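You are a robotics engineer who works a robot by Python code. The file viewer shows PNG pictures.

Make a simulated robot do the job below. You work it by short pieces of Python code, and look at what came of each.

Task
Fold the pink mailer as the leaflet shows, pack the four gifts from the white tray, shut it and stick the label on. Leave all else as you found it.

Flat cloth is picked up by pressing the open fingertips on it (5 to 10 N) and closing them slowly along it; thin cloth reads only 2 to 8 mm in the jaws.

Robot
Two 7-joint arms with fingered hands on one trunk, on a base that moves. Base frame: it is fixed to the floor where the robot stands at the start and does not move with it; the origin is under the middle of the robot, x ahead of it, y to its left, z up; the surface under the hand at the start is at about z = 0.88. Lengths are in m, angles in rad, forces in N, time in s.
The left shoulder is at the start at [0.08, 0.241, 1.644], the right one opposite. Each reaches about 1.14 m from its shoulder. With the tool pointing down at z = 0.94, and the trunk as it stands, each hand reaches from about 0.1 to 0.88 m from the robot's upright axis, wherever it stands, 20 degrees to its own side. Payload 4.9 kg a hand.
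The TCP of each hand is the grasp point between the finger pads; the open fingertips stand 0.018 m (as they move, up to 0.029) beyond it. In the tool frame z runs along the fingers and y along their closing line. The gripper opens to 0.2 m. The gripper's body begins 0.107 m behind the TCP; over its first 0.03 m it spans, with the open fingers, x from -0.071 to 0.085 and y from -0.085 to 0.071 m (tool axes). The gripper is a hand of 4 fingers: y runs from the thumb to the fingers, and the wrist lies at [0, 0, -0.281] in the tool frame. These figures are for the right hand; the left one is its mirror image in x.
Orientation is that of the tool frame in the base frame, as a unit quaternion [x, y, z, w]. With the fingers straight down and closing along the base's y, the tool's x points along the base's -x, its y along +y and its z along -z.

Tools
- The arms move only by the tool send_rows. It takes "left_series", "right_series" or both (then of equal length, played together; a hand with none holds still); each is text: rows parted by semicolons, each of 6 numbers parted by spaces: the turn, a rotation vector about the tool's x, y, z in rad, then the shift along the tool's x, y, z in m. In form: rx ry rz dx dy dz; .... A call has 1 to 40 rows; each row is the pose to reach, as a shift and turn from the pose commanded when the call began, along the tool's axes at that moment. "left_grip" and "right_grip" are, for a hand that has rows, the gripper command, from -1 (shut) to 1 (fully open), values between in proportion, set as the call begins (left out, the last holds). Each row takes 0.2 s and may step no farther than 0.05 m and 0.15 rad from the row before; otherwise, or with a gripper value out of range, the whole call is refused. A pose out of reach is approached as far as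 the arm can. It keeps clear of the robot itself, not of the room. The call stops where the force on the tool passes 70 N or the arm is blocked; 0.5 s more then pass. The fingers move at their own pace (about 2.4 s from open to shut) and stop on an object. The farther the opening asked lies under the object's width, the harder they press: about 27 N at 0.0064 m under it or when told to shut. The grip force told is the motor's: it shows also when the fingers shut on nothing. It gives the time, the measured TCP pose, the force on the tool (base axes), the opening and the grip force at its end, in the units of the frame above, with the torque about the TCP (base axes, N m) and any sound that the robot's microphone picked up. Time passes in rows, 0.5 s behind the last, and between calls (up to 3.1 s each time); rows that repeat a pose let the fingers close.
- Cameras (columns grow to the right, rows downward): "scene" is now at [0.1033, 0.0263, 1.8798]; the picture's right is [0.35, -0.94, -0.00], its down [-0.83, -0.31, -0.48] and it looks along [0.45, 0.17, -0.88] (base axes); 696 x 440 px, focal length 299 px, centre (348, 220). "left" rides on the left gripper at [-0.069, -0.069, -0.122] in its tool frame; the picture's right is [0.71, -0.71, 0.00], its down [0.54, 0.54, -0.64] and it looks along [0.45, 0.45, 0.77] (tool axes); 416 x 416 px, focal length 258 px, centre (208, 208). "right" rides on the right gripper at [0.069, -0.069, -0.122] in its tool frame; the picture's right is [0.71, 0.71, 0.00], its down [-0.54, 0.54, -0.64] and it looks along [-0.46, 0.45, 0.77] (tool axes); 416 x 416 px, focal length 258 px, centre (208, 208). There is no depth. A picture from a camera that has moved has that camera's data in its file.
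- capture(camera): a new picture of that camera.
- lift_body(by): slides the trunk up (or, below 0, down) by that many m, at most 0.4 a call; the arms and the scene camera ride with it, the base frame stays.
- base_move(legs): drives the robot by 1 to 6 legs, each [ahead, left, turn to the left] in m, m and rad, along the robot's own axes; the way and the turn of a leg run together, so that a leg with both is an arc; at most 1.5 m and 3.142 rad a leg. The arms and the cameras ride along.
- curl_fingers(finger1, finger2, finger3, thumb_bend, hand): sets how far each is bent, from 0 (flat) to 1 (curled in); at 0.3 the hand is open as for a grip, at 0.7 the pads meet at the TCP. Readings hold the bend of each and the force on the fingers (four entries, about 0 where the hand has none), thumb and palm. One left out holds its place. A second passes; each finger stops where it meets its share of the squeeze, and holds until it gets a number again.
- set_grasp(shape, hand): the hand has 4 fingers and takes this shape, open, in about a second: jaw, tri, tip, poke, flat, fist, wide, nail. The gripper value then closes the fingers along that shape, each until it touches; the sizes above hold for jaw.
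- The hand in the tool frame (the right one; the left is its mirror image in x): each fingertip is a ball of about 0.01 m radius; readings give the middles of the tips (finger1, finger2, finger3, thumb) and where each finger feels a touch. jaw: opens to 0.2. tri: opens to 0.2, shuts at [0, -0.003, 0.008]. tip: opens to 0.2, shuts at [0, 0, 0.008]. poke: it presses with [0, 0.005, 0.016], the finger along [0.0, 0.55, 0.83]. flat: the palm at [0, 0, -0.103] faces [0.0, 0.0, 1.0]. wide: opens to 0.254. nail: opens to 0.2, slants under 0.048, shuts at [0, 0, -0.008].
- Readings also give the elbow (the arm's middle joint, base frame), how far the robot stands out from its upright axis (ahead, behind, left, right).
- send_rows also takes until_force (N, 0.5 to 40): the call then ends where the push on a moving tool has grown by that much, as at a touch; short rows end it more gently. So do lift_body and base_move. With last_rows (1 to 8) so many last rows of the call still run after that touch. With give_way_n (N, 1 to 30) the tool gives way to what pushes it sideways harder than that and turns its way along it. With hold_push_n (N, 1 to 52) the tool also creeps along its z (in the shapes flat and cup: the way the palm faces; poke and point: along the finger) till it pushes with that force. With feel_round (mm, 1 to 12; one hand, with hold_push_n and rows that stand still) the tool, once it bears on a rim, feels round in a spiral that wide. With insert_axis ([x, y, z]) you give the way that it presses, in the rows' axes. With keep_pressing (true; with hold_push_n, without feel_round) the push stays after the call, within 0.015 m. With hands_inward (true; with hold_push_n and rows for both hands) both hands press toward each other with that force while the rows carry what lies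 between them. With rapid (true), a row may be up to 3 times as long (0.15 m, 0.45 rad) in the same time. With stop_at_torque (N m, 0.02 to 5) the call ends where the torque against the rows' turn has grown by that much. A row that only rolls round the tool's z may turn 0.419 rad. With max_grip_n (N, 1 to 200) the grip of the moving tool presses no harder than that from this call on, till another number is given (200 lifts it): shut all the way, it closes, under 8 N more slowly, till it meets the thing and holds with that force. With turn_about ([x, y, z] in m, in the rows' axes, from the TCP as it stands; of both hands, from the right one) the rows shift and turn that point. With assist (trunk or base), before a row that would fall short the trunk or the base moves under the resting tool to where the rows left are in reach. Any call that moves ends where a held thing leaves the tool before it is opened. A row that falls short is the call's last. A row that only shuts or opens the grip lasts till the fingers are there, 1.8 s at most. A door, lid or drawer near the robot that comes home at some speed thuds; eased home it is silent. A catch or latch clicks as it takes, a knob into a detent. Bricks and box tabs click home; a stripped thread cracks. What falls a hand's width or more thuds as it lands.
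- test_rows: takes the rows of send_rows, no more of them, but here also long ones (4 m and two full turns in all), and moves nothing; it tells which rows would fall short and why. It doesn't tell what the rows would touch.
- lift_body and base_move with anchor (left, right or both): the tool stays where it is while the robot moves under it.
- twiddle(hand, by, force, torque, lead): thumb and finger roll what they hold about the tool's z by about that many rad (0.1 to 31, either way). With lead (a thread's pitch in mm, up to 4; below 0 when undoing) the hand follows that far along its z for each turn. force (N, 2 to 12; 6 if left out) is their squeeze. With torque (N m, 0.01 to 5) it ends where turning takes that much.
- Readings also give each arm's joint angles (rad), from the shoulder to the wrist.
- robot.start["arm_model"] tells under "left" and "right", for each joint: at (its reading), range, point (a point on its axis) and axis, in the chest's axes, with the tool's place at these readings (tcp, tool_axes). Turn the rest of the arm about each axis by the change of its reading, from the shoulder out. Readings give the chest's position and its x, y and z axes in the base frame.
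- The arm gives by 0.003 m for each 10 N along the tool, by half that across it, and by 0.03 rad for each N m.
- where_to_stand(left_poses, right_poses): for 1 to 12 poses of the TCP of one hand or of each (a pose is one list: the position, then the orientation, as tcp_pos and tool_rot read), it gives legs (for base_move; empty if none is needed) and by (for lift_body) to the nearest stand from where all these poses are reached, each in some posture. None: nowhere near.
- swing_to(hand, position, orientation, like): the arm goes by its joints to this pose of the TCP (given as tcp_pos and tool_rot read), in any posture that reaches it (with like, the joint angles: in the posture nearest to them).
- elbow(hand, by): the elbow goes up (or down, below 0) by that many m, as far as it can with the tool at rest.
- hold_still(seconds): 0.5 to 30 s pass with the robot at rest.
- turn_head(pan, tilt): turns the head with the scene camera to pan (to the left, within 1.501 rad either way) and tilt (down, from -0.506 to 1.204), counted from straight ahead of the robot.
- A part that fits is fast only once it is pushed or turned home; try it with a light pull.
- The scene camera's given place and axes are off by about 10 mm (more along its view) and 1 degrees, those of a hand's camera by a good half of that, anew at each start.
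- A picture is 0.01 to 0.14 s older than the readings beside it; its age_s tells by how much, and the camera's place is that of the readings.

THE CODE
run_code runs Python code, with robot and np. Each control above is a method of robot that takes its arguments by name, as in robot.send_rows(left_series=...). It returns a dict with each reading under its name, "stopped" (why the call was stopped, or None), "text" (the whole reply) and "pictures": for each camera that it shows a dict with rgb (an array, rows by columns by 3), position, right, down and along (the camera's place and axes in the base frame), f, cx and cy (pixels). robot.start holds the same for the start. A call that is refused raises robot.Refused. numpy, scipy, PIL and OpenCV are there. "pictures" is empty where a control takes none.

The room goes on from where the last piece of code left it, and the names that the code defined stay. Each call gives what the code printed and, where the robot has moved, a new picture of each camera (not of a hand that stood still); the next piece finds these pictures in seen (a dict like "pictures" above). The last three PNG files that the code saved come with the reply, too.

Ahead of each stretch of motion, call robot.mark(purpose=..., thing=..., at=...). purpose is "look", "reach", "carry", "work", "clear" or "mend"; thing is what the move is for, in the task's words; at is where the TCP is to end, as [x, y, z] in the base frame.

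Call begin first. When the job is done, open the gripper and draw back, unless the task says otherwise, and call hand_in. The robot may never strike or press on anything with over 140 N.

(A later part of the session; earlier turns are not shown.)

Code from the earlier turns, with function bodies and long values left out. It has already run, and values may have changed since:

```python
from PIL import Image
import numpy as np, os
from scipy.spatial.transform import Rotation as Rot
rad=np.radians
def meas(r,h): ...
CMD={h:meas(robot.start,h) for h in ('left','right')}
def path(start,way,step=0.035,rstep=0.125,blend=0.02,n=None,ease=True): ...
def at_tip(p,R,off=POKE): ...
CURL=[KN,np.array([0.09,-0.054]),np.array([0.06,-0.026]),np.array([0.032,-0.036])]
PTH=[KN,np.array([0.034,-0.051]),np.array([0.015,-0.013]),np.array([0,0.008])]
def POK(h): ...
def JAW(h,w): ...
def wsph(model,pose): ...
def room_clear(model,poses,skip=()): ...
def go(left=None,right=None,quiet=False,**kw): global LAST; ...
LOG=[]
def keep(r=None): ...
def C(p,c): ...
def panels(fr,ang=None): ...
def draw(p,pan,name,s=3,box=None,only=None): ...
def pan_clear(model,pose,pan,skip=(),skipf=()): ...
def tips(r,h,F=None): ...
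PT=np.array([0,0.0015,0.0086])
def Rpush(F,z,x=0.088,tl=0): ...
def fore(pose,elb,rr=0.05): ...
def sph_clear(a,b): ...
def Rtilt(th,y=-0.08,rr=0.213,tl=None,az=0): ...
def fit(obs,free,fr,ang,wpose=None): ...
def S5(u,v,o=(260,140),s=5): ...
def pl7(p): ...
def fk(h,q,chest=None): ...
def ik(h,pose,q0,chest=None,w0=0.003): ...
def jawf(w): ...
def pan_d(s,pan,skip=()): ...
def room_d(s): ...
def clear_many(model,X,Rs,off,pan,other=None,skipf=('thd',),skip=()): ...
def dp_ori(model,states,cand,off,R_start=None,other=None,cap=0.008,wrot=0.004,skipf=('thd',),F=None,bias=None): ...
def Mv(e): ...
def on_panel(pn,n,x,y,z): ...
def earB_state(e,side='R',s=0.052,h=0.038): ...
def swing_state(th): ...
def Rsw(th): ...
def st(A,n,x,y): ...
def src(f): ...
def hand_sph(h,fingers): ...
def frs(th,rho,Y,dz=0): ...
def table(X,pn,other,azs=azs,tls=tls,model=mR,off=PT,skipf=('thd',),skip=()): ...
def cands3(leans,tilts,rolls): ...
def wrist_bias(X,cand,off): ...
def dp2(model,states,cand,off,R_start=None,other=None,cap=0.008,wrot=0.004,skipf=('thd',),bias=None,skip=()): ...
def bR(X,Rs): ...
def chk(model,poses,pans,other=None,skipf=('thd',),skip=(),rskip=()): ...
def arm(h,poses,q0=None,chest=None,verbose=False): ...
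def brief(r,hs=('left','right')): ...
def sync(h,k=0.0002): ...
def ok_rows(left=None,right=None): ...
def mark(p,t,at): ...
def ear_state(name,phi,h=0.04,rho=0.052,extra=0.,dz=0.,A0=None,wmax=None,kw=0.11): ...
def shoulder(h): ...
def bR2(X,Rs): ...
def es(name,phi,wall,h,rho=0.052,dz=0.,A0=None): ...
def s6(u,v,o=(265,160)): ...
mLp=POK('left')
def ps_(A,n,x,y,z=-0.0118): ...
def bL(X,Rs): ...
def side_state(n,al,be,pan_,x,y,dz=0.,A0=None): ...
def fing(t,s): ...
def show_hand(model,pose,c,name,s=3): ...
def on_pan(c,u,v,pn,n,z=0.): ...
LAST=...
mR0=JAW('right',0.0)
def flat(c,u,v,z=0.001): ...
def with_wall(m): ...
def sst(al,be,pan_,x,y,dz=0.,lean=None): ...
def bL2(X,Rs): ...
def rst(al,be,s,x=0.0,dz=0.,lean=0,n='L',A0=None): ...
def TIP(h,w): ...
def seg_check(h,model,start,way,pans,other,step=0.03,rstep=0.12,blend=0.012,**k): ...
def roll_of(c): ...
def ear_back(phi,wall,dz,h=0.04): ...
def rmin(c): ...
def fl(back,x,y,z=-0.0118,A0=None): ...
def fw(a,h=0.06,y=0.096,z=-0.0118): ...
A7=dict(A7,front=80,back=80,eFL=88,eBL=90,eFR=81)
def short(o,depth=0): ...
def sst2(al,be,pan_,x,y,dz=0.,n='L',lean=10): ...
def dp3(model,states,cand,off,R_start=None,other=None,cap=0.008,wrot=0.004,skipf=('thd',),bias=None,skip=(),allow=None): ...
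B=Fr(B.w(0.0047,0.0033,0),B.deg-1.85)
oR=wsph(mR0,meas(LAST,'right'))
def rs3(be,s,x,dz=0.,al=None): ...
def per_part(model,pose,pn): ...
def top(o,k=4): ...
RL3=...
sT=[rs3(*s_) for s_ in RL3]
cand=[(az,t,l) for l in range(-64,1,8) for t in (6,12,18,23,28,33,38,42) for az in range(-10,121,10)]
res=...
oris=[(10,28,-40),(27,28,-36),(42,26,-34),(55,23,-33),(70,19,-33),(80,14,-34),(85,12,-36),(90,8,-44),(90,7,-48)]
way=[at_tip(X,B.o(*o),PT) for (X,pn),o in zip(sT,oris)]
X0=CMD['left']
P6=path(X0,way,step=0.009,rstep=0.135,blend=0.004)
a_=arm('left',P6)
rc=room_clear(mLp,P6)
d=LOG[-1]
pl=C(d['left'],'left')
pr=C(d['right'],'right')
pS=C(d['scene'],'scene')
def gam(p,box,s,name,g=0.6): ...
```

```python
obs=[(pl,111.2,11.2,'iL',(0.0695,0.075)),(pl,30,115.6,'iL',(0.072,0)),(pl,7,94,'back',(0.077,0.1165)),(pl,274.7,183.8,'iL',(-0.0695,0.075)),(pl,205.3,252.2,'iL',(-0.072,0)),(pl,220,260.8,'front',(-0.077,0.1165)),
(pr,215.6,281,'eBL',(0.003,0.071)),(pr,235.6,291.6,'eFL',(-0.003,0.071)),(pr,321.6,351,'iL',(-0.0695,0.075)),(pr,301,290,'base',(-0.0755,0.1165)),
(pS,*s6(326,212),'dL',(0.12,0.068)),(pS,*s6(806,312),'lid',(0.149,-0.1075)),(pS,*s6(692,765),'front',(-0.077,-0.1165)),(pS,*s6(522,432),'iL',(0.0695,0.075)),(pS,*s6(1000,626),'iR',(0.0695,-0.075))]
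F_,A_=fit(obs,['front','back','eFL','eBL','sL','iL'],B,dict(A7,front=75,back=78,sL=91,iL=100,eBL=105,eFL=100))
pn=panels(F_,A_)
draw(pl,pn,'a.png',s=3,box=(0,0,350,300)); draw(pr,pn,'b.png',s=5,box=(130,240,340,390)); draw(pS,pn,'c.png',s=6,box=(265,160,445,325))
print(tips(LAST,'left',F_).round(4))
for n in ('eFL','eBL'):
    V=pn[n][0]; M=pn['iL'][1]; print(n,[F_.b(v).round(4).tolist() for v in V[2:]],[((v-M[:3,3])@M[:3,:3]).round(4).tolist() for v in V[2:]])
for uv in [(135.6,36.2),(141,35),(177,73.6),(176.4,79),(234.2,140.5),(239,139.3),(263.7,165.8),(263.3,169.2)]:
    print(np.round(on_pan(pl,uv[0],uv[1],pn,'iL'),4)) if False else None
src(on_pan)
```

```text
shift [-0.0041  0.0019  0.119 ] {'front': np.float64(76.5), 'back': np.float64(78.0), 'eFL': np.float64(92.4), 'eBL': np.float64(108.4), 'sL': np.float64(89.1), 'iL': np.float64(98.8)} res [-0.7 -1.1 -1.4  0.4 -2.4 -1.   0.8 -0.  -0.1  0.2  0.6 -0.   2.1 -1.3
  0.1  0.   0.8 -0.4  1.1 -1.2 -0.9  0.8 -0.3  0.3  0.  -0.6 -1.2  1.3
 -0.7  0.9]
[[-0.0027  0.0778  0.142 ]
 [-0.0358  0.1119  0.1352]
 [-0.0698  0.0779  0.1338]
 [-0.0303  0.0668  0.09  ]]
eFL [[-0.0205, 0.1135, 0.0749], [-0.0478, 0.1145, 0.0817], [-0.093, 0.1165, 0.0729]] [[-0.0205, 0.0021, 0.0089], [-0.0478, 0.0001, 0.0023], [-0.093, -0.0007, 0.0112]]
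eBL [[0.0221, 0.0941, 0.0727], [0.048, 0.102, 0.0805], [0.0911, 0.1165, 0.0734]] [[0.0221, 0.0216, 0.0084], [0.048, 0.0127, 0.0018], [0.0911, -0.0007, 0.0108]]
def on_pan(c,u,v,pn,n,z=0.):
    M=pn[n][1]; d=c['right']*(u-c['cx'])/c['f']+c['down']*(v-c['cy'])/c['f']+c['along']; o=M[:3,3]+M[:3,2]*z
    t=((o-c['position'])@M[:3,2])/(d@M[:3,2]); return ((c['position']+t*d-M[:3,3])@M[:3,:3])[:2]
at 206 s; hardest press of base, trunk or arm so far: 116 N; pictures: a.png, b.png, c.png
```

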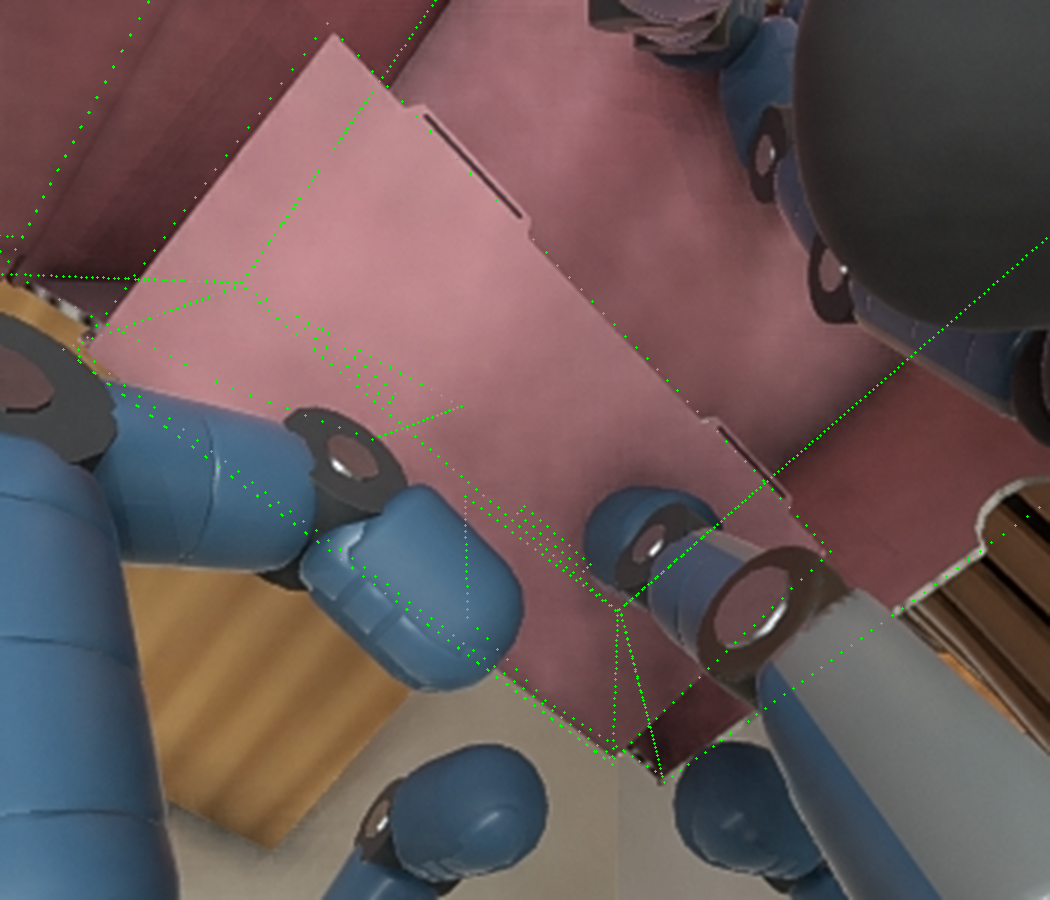

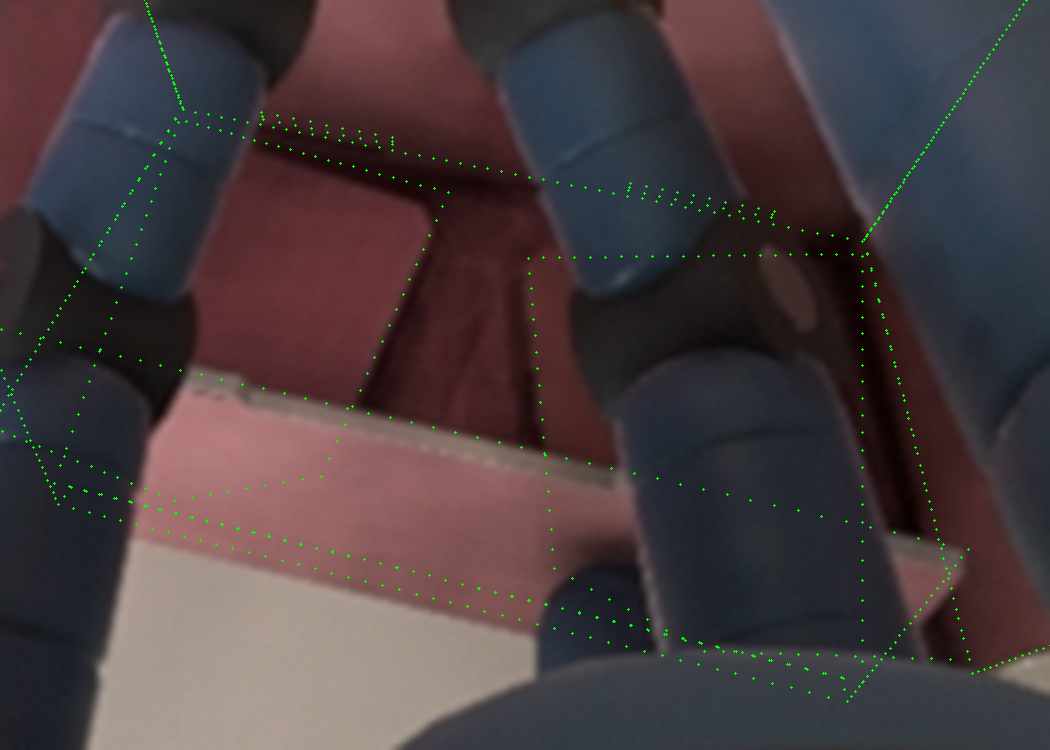

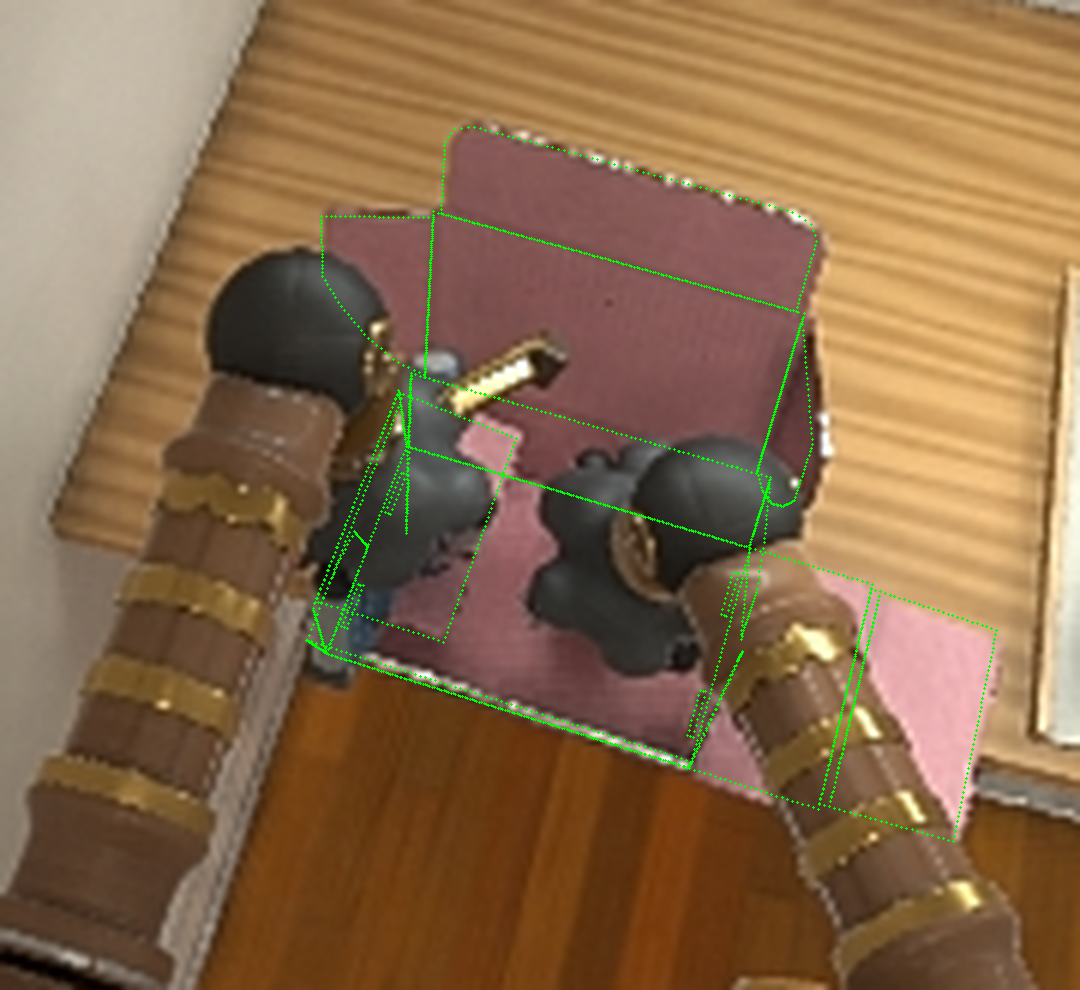

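```python
B=F_; A9=dict(A_); print(B.c,B.deg,{k:round(float(v),1) for k,v in A9.items()})
seen_=set()
for d_ in LOG:
    r=d_['r']
    for h in ('left','right'):
        if h+'_bend' in r:
            k=(r.get(h+'_shape'),tuple(np.round(r[h+'_bend'],1)))
            if k not in seen_:
                seen_.add(k); print(h,r['time'],r.get(h+'_shape'),r[h+'_bend'],r[h+'_grip_width'],r[h+'_fingertips'])
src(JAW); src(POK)
for n,s_ in zip(mLp[1],mLp[0]):
    if n.startswith('f3') or n.startswith('th') or n in('cam','body','wrist'): print(n,s_.round(3))
```

```text
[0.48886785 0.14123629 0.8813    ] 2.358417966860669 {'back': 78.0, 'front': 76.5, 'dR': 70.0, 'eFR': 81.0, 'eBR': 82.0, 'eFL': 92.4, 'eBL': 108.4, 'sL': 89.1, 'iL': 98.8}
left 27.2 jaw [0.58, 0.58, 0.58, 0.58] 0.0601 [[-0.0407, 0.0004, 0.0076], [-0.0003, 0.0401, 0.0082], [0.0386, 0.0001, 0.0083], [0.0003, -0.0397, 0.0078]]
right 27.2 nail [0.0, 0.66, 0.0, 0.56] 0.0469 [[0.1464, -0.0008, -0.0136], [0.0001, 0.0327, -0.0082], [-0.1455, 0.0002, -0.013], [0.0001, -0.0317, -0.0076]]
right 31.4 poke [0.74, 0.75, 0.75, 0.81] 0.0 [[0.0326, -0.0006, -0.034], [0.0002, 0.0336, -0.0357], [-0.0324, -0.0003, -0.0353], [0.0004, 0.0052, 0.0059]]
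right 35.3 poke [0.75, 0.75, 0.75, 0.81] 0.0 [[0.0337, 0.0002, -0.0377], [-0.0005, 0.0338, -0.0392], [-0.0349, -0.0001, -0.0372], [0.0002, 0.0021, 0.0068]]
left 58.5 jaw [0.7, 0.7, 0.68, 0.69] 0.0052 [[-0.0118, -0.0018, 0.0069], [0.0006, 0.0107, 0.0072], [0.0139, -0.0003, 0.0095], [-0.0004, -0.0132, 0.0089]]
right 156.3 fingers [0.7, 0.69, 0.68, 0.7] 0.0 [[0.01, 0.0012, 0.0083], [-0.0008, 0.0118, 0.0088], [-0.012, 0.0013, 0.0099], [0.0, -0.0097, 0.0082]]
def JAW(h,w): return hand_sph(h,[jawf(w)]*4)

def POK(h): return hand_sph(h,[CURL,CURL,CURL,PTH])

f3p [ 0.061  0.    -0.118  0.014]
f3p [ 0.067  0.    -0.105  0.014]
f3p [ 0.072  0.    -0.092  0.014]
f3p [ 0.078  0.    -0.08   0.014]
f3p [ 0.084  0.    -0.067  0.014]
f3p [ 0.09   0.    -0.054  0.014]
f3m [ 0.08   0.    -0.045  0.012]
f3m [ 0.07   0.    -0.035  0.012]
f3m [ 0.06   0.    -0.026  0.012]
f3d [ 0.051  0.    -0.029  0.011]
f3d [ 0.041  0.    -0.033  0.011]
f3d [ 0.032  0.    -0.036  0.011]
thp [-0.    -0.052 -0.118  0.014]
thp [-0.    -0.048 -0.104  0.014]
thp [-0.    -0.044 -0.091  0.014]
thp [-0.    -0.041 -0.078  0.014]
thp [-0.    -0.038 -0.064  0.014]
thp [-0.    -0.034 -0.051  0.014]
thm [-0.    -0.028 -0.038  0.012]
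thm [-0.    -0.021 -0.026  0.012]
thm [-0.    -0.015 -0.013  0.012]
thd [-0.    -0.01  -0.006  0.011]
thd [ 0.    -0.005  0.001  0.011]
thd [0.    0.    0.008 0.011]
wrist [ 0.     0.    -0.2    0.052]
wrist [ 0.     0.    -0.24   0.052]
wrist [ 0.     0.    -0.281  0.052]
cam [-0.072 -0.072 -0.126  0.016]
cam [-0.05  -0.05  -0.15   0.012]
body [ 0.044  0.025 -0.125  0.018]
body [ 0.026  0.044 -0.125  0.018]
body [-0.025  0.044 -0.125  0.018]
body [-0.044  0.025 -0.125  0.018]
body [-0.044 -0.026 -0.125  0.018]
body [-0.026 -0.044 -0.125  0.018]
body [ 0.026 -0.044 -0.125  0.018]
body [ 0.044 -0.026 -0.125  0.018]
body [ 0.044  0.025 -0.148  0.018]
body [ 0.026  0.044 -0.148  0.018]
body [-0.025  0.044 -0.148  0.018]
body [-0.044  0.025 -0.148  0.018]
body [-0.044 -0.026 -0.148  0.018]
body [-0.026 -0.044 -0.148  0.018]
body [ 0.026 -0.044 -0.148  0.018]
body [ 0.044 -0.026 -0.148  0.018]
at 206 s; hardest press of base, trunk or arm so far: 116 N; pictures: none, as the robot has not moved
```

```python
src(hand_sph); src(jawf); print(CURL,PTH)
sync('left'); sync('right')
m=meas(LAST,'left'); print(B.b(m[0]).round(4),(B.R.T@m[1]).round(3))
m=meas(LAST,'right'); print(B.b(m[0]).round(4),(B.R.T@m[1]).round(3))
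def ang3(P):
    P=np.array(P); d=np.diff(P,axis=0); return np.arctan2(d[:,0],d[:,1]),np.linalg.norm(d,axis=1)
for w in (0.14,0.2):
    try:
        a0,l0=ang3(CURL); a1,l1=ang3(jawf(w)); a0=np.unwrap(a0); print(np.degrees(a0).round(),np.degrees(a1).round(),l0.round(3),l1.round(3))
        for t in np.linspace(0,1,9):
            a=a0+(a1-a0)*t; l=l0+(l1-l0)*t; print(w,round(t,2),(np.array(CURL[0])+[(l*np.sin(a)).sum(),(l*np.cos(a)).sum()]).round(3))
    except Exception as e: print(e)
```

```text
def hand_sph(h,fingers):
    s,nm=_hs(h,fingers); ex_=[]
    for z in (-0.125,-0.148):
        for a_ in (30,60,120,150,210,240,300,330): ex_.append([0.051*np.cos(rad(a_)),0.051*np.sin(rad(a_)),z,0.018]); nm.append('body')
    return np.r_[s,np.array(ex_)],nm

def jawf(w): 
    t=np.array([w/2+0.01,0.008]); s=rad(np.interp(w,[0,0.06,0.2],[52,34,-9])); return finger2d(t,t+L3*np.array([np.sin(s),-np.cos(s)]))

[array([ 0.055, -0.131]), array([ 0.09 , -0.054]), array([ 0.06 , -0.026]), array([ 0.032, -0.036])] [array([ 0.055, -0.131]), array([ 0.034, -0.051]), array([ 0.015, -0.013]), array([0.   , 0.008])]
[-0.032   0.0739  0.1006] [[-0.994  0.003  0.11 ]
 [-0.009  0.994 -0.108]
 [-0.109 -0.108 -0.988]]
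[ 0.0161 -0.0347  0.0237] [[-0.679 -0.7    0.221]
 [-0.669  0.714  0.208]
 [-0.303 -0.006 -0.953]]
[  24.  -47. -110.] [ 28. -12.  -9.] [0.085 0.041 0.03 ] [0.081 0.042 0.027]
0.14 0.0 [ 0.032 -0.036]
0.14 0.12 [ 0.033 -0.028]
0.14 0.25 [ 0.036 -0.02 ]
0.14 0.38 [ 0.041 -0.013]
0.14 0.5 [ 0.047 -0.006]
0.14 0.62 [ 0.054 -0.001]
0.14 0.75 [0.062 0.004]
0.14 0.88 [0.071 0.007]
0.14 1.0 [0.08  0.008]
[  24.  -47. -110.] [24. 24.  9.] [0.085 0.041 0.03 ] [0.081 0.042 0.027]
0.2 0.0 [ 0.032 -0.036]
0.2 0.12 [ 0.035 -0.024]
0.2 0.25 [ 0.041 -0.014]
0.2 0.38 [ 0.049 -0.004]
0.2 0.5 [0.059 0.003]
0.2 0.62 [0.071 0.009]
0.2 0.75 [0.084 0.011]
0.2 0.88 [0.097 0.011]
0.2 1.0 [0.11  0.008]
at 206 s; hardest press of base, trunk or arm so far: 116 N; pictures: none, as the robot has not moved
```

```python
d=LOG[-1]; pr=C(d['right'],'right')
obs=[(pr,111,70,'eBR',(0.073,-0.046)),(pr,354,105,'eFR',(-0.073,-0.046)),(pr,285,6,'eFR',(-0.060,-0.071))]
_,Ar=fit(obs,['eBR','eFR'],B,A9,wpose=(0.002,0.002,0.3))
def eartop(back,rho,phi=82,A0=None,dz=0.):
    A=dict(A9 if A0 is None else A0,back=back,eBR=phi); pn=panels(B,A); h=np.interp(rho,[0,0.046,0.071],[0.075,0.073,0.060])
    return on_panel(pn,'eBR',h,-rho,0)+np.array([0,0,0.0085+dz]),pn
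GR=np.array([0.0055,0.0051,0.0085])
A9f=dict(A9,front=88)
for rho in (0.034,0.04):
  for t in (35,40,45,50,55,60):
    for l in (-10,0,10):
        out=[]
        for bk in (78,92):
            X,pn=eartop(bk,rho,A0=A9f); pose=at_tip(X,B.o(135+l*0,t,l),GR)
            c=pan_clear(mR0,pose,pn,skip=('eBR',)); s=wsph(mR0,pose); m=np.array([not k.endswith('d') for k in mR0[1]])
            out.append((c,round(float(pan_d(s[m],{'eBR':pn['eBR']},()).min()),4)))
        if l==0 or rho==0.04: print(rho,t,l,out,arm('right',path(CMD['right'],[pose]))['margin'])
```

```text
shift [ 0.007  -0.0008  0.4497] {'eBR': np.float64(91.5), 'eFR': np.float64(78.9)} res [-18.7  10.5  14.    4.4   1.5   7. ]
0.034 35 0 [((-0.0089, 'dR', 'f3d'), 0.011), ((-0.0105, 'dR', 'f3d'), 0.0138)] (0.91, 6, 0)
0.034 40 0 [((-0.0086, 'dR', 'f3d'), 0.0099), ((-0.0102, 'dR', 'f3d'), 0.0127)] (0.91, 6, 0)
0.034 45 0 [((-0.0082, 'dR', 'f3d'), 0.0089), ((-0.0099, 'dR', 'f3d'), 0.0116)] (0.92, 6, 0)
0.034 50 0 [((-0.0079, 'dR', 'f3d'), 0.008), ((-0.0096, 'dR', 'f3d'), 0.0106)] (0.9, 2, 6)
0.034 55 0 [((-0.0075, 'dR', 'f3d'), 0.0072), ((-0.0092, 'dR', 'f3d'), 0.0095)] (0.88, 2, 7)
0.034 60 0 [((-0.0071, 'dR', 'f3d'), 0.0065), ((-0.0089, 'dR', 'f3d'), 0.0086)] (0.87, 2, 7)
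0.04 35 -10 [((-0.007, 'dR', 'f3d'), 0.0135), ((-0.0084, 'dR', 'f3d'), 0.0166)] (0.89, 6, 2)
0.04 35 0 [((-0.0073, 'dR', 'f3d'), 0.0128), ((-0.0089, 'dR', 'f3d'), 0.0157)] (0.91, 6, 0)
0.04 35 10 [((-0.0078, 'dR', 'f3d'), 0.0123), ((-0.0095, 'dR', 'f3d'), 0.015)] (0.89, 4, 4)
0.04 40 -10 [((-0.0066, 'dR', 'f3d'), 0.0123), ((-0.0083, 'dR', 'f3d'), 0.0155)] (0.9, 6, 0)
0.04 40 0 [((-0.007, 'dR', 'f3d'), 0.0116), ((-0.0088, 'dR', 'f3d'), 0.0145)] (0.91, 6, 0)
0.04 40 10 [((-0.0076, 'dR', 'f3d'), 0.0111), ((-0.0095, 'dR', 'f3d'), 0.0138)] (0.9, 4, 4)
0.04 45 -10 [((-0.0062, 'dR', 'f3d'), 0.0111), ((-0.008, 'dR', 'f3d'), 0.0144)] (0.91, 6, 0)
0.04 45 0 [((-0.0067, 'dR', 'f3d'), 0.0104), ((-0.0086, 'dR', 'f3d'), 0.0134)] (0.91, 2, 5)
0.04 45 10 [((-0.0074, 'dR', 'f3d'), 0.01), ((-0.0094, 'dR', 'f3d'), 0.0125)] (0.86, 2, 5)
0.04 50 -10 [((-0.0057, 'dR', 'f3d'), 0.0099), ((-0.0076, 'dR', 'f3d'), 0.0133)] (0.92, 6, 0)
0.04 50 0 [((-0.0063, 'dR', 'f3d'), 0.0093), ((-0.0083, 'dR', 'f3d'), 0.0122)] (0.88, 2, 6)
0.04 50 10 [((-0.0071, 'dR', 'f3d'), 0.009), ((-0.0092, 'dR', 'f3d'), 0.0113)] (0.83, 2, 6)
0.04 55 -10 [((-0.0052, 'dR', 'f3d'), 0.0088), ((-0.0072, 'dR', 'f3d'), 0.0122)] (0.92, 6, 0)
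0.04 55 0 [((-0.0058, 'dR', 'f3d'), 0.0084), ((-0.008, 'dR', 'f3d'), 0.011)] (0.87, 2, 7)
0.04 55 10 [((-0.0068, 'dR', 'f3d'), 0.0082), ((-0.009, 'dR', 'f3d'), 0.0102)] (0.8, 2, 6)
0.04 60 -10 [((-0.0046, 'dR', 'f3d'), 0.0078), ((-0.0067, 'dR', 'f3d'), 0.011)] (0.92, 6, 0)
0.04 60 0 [((-0.0053, 'dR', 'f3d'), 0.0075), ((-0.0076, 'dR', 'f3d'), 0.0099)] (0.86, 2, 7)
0.04 60 10 [((-0.0064, 'dR', 'f3d'), 0.0076), ((-0.0088, 'dR', 'f3d'), 0.0092)] (0.74, 2, 7)
at 206 s; hardest press of base, trunk or arm so far: 116 N; pictures: none, as the robot has not moved
```

```python
obs=[(pr,111,70,'eBR',(0.060,-0.071)),(pr,354,105,'eFR',(-0.060,-0.071)),(pr,285,6,'eFR',(-0.003,-0.071)),(pr,216,-1,'eBR',(0.003,-0.071))]
Fx,Ar=fit(obs,['eBR','eFR','back','front'],B,A9,wpose=(0.002,0.002,0.3))
pS=C(d['scene'],'scene')
draw(pS,panels(B,dict(A9,dR=62)),'a.png',s=12,box=(375,185,440,295))
def flapR(dR,x=0.085,y=0.052,z=0.0,back=78):
    pn=panels(B,dict(A9f,dR=dR,back=back)); return on_panel(pn,'dR',x,-y,z),pn
for dR in (70,50,30,10,0): print(dR,B.b(flapR(dR,z=0.019)[0]).round(3))
```

```text
shift [0.0007 0.0009 0.0344] {'eBR': np.float64(79.0), 'eFR': np.float64(79.8), 'back': np.float64(76.7), 'front': np.float64(74.5)} res [-0.6  0.6  0.3  0.1 -1.1 -0.3  1.7 -0.5]
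70 [ 0.055 -0.107  0.17 ]
50 [ 0.058 -0.126  0.169]
30 [ 0.068 -0.143  0.167]
10 [ 0.082 -0.155  0.164]
0 [ 0.091 -0.16   0.162]
at 206 s; hardest press of base, trunk or arm so far: 116 N; pictures: a.png
```

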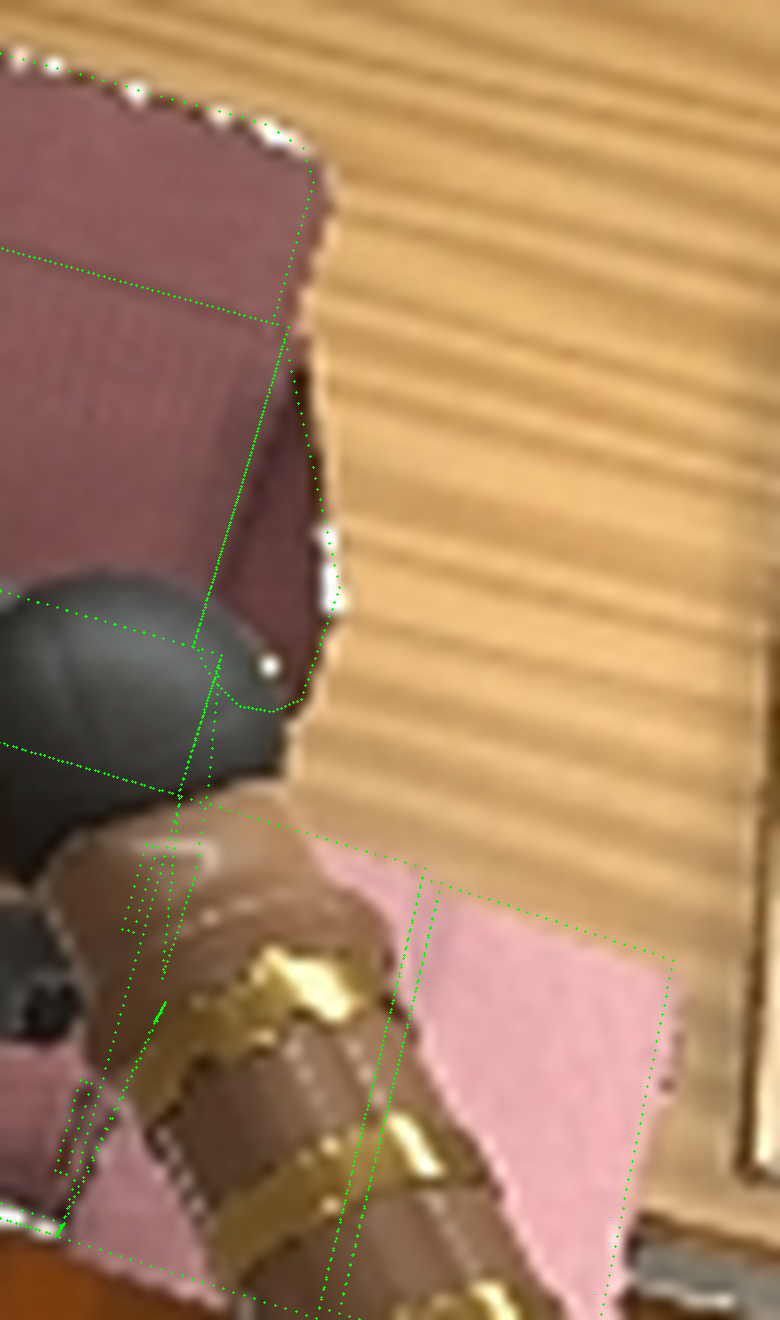

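```python
mark('mend','front wall of the pink mailer',meas(LAST,'left')[0])
r=robot.curl_fingers(finger3=0.40,hand='left'); LAST=r; brief(r)
print(r['left_bend'],r['left_fingertips'],r['left_shape']); print(tips(r,'left',B).round(4))
d=keep()
pn=panels(B,A9)
draw(C(d['scene'],'scene'),pn,'a.png',s=6,box=(265,160,445,325))
draw(C(d['left'],'left'),pn,'b.png',s=2)
```

```text
t 207.1 stopped None
  left [0.4556, 0.2124, 0.9822] F [-2.9, 1.9, 14.8] ff [0.0, 0.0, 0.0, 0.1, 14.9, 0.0] w 0.0462 q [0.314, -0.264, -0.236, 1.878, 0.052, -1.515, 1.524] elb [0.0104, 0.2095, 1.2816]
  right [0.5061, 0.1068, 0.9047] F [-2.1, 0.5, 6.3] ff [10.5, 0.0, 0.0, 0.1, 0.0, 0.0] w 0.001 q [-0.073, 0.061, -0.634, 1.361, 0.072, -1.107, -1.698] elb [0.1383, -0.2119, 1.2796]
[0.75, 0.75, 0.64, 0.81] [[-0.0336, -0.0005, -0.0381], [-0.0003, 0.034, -0.0387], [0.0427, -0.0005, -0.0204], [-0.0004, -0.0082, 0.0122]] fingers
[[-0.0012  0.0764  0.1423]
 [-0.0342  0.1104  0.1355]
 [-0.075   0.0738  0.1164]
 [-0.0286  0.063   0.0898]]
at 207 s; hardest press of base, trunk or arm so far: 116 N; pictures: scene, left, a.png, b.png
```

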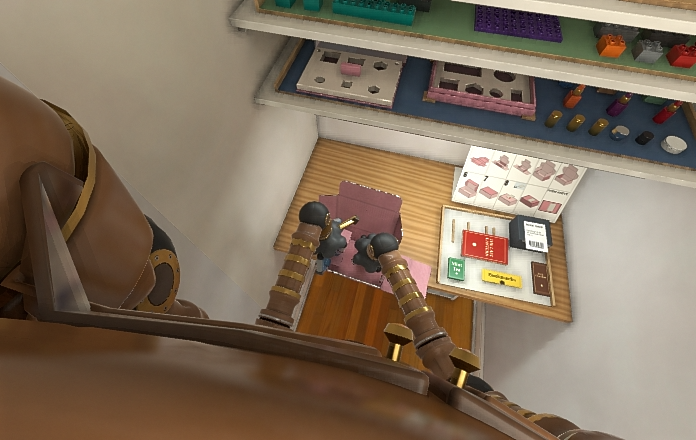

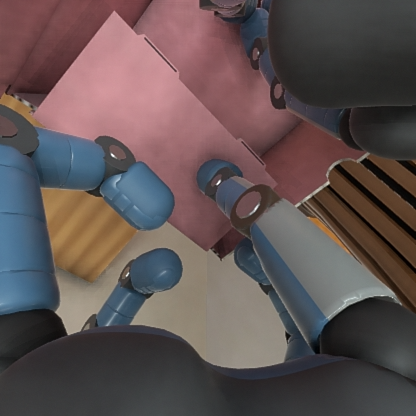

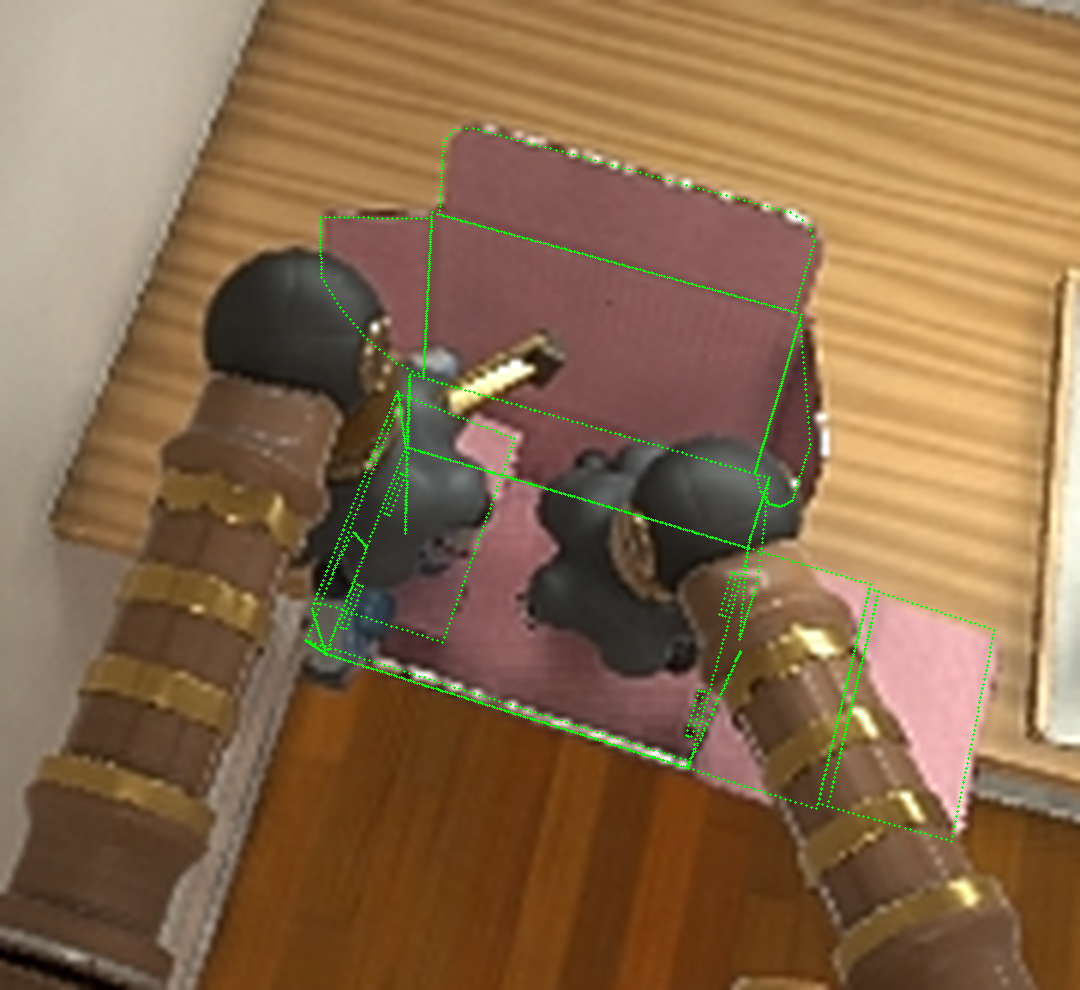

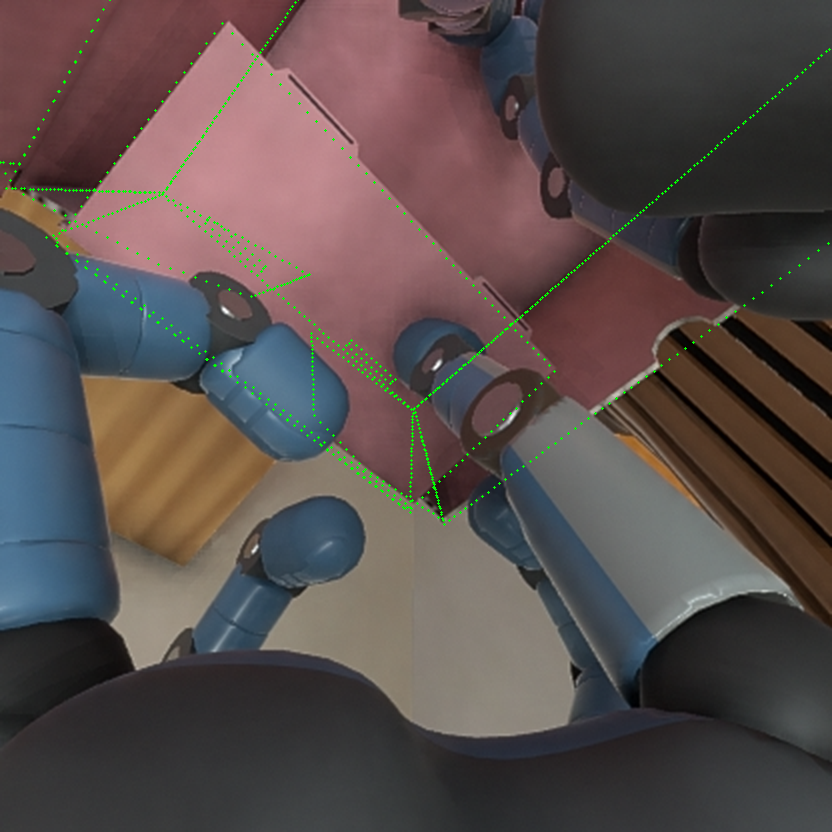

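```python
sync('left'); sync('right')
A9=dict(A9,dR=63,eBR=80,eFR=80)
mLf=hand_sph('left',[CURL,CURL,jawf(0.15),PTH])
oL=wsph(mLf,meas(LAST,'left'))
TC=np.array([0,0,0.008])
def touch(model,R,off,Xs,n,pn,dirn,gap=0.):
    # slide the hand along dirn from Xs until it is gap from panel n
    X=np.array(Xs,float)
    for _ in range(60):
        d_=pan_d(wsph(model,at_tip(X,R,off)),{n:pn[n]},()).min()-gap
        if abs(d_)<1e-4: break
        X=X+dirn*d_*0.8
    return X
way=[at_tip(B.w(0.022,-0.05,0.06),B.o(135,24,35),TC),at_tip(B.w(0.04,-0.075,0.13),B.o(135,36,22),TC)]
pans=[panels(B,A9)]*2
for dR,o,g in ((63,(135,42,5),0.005),(48,(135,44,0),0),(36,(135,45,0),0),(26,(135,45,0),0)):
    pn=panels(B,dict(A9,dR=dR)); Xs=on_panel(pn,'dR',0.08,-0.052,0.05); X=touch(mR0,B.o(*o),TC,Xs,'dR',pn,-pn['dR'][1][:3,2],g)
    way.append(at_tip(X,B.o(*o),TC)); pans.append(pn); print(dR,B.b(X).round(3))
pn=panels(B,dict(A9,dR=30))
way.append(at_tip(B.w(0.045,-0.135,0.135),B.o(135,45,0),TC)); pans.append(pn)
Xe,_=eartop(78,0.040,80,dict(A9,dR=30),dz=0.012)
way.append(at_tip(Xe,B.o(135,45,0),GR)); pans.append(pn); print(B.b(Xe).round(4))
X0=CMD['right']
for i,c in enumerate(seg_check('right',mR0,X0,way,pans,oL,skipf=(),skip=('base',))): print(i,c)
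for bk in (78,85,92):
    X,pn=eartop(bk,0.04,80,dict(A9,dR=30,front=88)); print(bk,B.b(X).round(4),pan_clear(mR0,at_tip(X,B.o(135,45,0),GR),pn,skip=('eBR',)))
PA=path(X0,way[:3],step=0.035,blend=0.02)+path(way[2],way[3:],step=0.018,blend=0.008)
print(len(PA),arm('right',PA))
```

```text
63 [ 0.045 -0.096  0.167]
48 [ 0.052 -0.121  0.166]
36 [ 0.059 -0.135  0.164]
26 [ 0.068 -0.145  0.162]
[ 0.0522 -0.1234  0.1004]
0 {'pan': (0.0205, 'dR', 'kn', 3), 'room': {'table': (0.007, 'f1d', 0)}, 'other': 0.028}
1 {'pan': (0.0145, 'dR', 'thp', 12), 'room': {}, 'other': 0.038}
2 {'pan': (0.0051, 'dR', 'thm', 6), 'room': {}, 'other': 0.053}
3 {'pan': (0.0, 'dR', 'thm', 4), 'room': {}, 'other': 0.057}
4 {'pan': (0.0001, 'dR', 'thm', 2), 'room': {}, 'other': 0.075}
5 {'pan': (0.0001, 'dR', 'thm', 2), 'room': {}, 'other': 0.084}
6 {'pan': (-0.0017, 'dR', 'thm', 0), 'room': {}, 'other': 0.083}
7 {'pan': (0.0044, 'dR', 'thm', 5), 'room': {}, 'other': 0.071}
78 [ 0.0522 -0.1234  0.0884] (0.0023, 'dR', 'thm')
85 [ 0.0426 -0.1234  0.0849] (-0.0023, 'dR', 'thm')
92 [ 0.0336 -0.1234  0.0803] (-0.0067, 'dR', 'thm')
15 {'margin': (0.75, 4, 6), 'err': np.float64(0.0), 'wall': np.float64(0.355), 'furn': np.float64(0.244), 'q': array([-0.02, -0.22, -0.58,  1.64, -0.65, -0.83, -1.56])}
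at 207 s; hardest press of base, trunk or arm so far: 116 N; pictures: none, as the robot has not moved
```

```python
way=way[:2]
for dR,o,g in ((63,(135,42,5),0.005),(48,(135,45,0),0),(34,(135,47,0),0),(20,(135,48,0),0)):
    pn=panels(B,dict(A9,dR=dR)); Xs=on_panel(pn,'dR',0.08,-0.052,0.05); X=touch(mR0,B.o(*o),TC,Xs,'dR',pn,-pn['dR'][1][:3,2],g)
    way.append(at_tip(X,B.o(*o),TC))
way.append(at_tip(B.w(0.05,-0.138,0.135),B.o(135,49,0),TC))
way.append(at_tip(Xe,B.o(135,50,0),GR))
PA=path(X0,way[:3],step=0.035,blend=0.02)+path(way[2],way[3:],step=0.018,blend=0.008)
a_=arm('right',PA); print(len(PA),a_)
if a_['margin'][0]>0.3 and a_['err']<1e-3 and ok_rows(right=PA):
    mark('mend','back wall of the pink mailer',PA[-1][0])
    r=go(right=PA,quiet=True); brief(r)
    print(r['left_bend'],r['left_fingertips']); print(tips(r,'left',B).round(4)); print(tips(r,'right',B).round(4))
    d=keep()
    pn=panels(B,dict(A9,dR=20))
    draw(C(d['scene'],'scene'),pn,'a.png',s=6,box=(265,160,445,325))
    draw(C(d['left'],'left'),pn,'b.png',s=2)
    draw(C(d['right'],'right'),pn,'c.png',s=2)
```

```text
16 {'margin': (0.75, 4, 6), 'err': np.float64(0.0), 'wall': np.float64(0.355), 'furn': np.float64(0.244), 'q': array([-0.01, -0.25, -0.58,  1.61, -0.79, -0.73, -1.45])}
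t 210.8 stopped None
  left [0.4557, 0.2124, 0.982] F [-2.3, 2.7, 15.4] ff [0.1, 0.0, 0.0, 0.0, 15.2, 0.1] w 0.0463 q [0.314, -0.264, -0.236, 1.874, 0.052, -1.511, 1.524] elb [0.012, 0.2091, 1.281]
  right [0.543, 0.0192, 0.9922] F [0.1, 0.8, -0.3] ff [0.0, 0.0, 0.0, 0.0, 0.0, 0.1] w 0.0017 q [0.0, -0.258, -0.585, 1.616, -0.799, -0.721, -1.454] elb [-0.0021, -0.2188, 1.284]
[0.75, 0.75, 0.4, 0.81] [[-0.0336, -0.0005, -0.0381], [-0.0003, 0.034, -0.0387], [0.085, 0.0003, 0.0075], [-0.0004, -0.0082, 0.0122]]
[[-0.0011  0.0764  0.1421]
 [-0.0341  0.1104  0.1353]
 [-0.1138  0.0712  0.0838]
 [-0.0285  0.063   0.0896]]
[[ 0.0505 -0.1327  0.0983]
 [ 0.0514 -0.1152  0.0983]
 [ 0.0628 -0.1147  0.1112]
 [ 0.0616 -0.1328  0.1121]]
at 211 s; hardest press of base, trunk or arm so far: 116 N; pictures: scene, right, a.png, b.png, c.png
```

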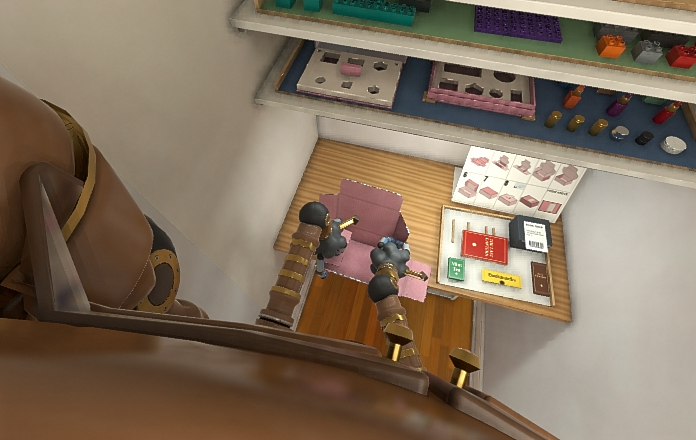

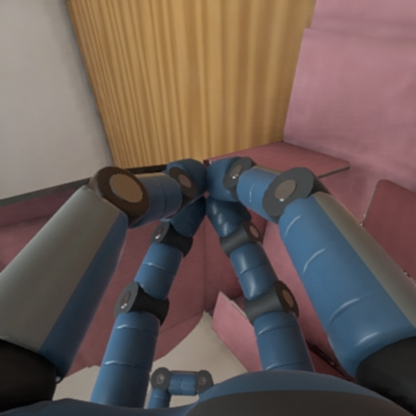

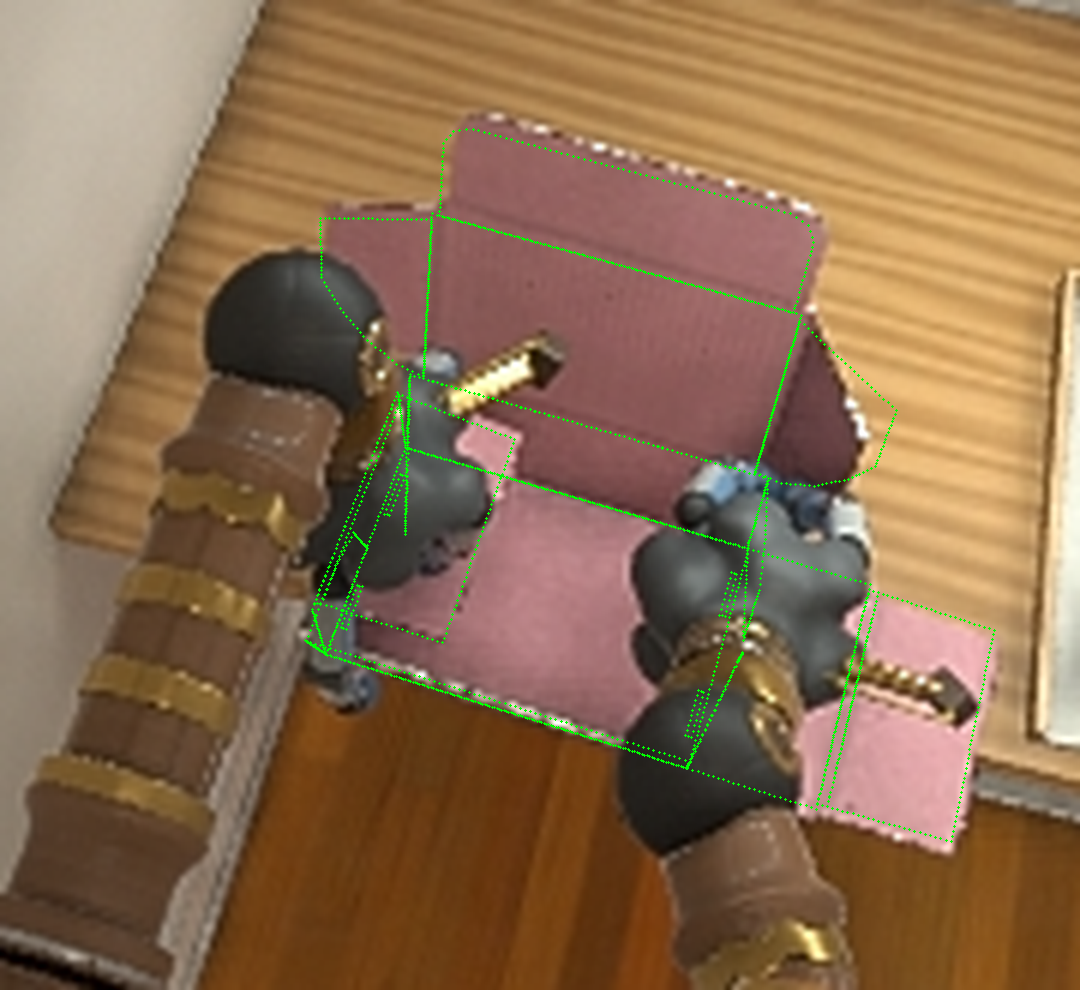

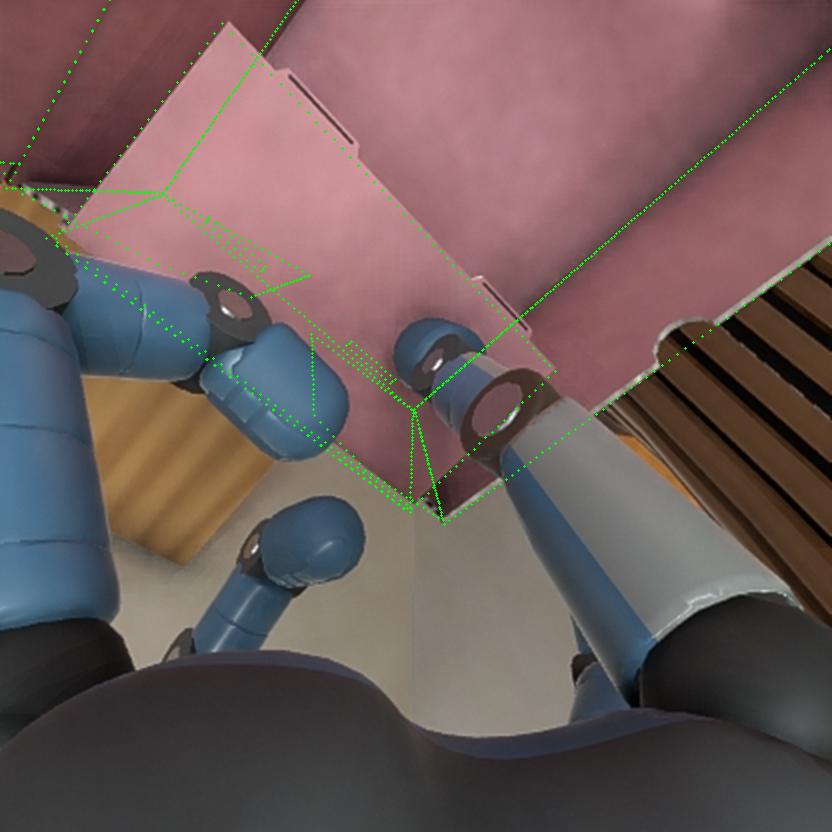

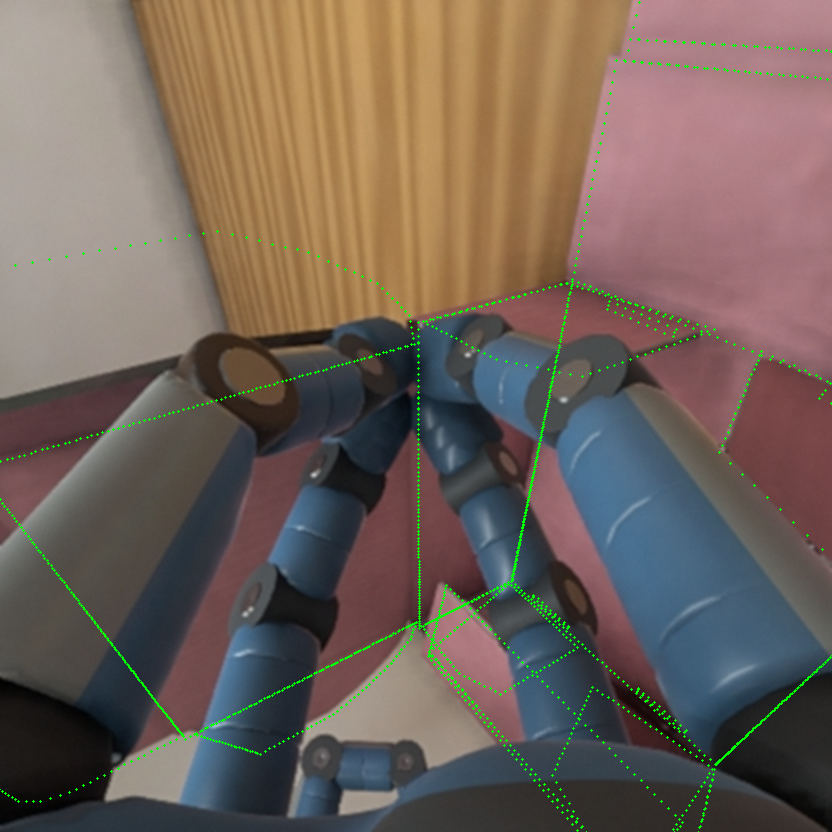

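```python
A9=dict(A9,dR=42,back=77)
def rot_about(pose,c,axis,deg,shift=(0,0,0)):
    Rm=Rot.from_rotvec(np.array(axis)*rad(deg)).as_matrix(); return (c+Rm@(pose[0]-c)+np.array(shift),Rm@pose[1])
sync('left')
cT=B.w(*tips(LAST,'left',B)[3])
L1=rot_about(CMD['left'],cT,B.R[:,1],-20,B.R@np.array([-0.0037,0,0.0008]))
PL=path(CMD['left'],[L1],step=0.01,rstep=0.08)
Xe,pn=eartop(77,0.040,80,A9,dz=0.000)
PR=path(CMD['right'],[at_tip(Xe,B.o(135,50,0),GR)],n=len(PL))
mLf=hand_sph('left',[CURL,CURL,jawf(0.15),PTH])
print(len(PL),arm('left',PL),chk(mLf,PL,panels(B,A9),wsph(mR0,PR[-1]),skipf=('thd','thm')))
if ok_rows(left=PL,right=PR):
    mark('mend','front wall of the pink mailer',PL[-1][0])
    r=go(left=PL,right=PR,quiet=True); brief(r)
    print(tips(r,'left',B).round(4)); print(tips(r,'right',B).round(4))
    d=keep(); pn=panels(B,A9)
    draw(C(d['scene'],'scene'),pn,'a.png',s=6,box=(265,160,445,325))
    draw(C(d['left'],'left'),pn,'b.png',s=2)
    draw(C(d['right'],'right'),pn,'c.png',s=2)
```

```text
Traceback (most recent call last):
  File "code185", line 10, in <module>
    mLf=hand_sph('left',[CURL,CURL,jawf(0.15),PTH])
                                   ~~~~^^^^^^
  File "code45", line 3, in jawf
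    t=np.array([w/2+0.01,0.008]); s=rad(np.interp(w,[0,0.06,0.2],[52,34,-9])); return finger2d(t,t+L3*np.array([np.sin(s),-np.cos(s)]))
                                                                                      ~~~~~~~~^^^^^^^^^^^^^^^^^^^^^^^^^^^^^^^^^^^^^^^^^
  File "code11", line 4, in finger2d
    d=dj-KN; D=min(np.linalg.norm(d),L1+L2-1e-6); a=(L1**2-L2**2+D*D)/(2*D); hh=np.sqrt(max(L1**2-a*a,0)); u=d/np.linalg.norm(d)
                                     ~~^~~
TypeError: can only concatenate tuple (not "float") to tuple
at 211 s; hardest press of base, trunk or arm so far: 116 N; pictures: none, as the robot has not moved
```

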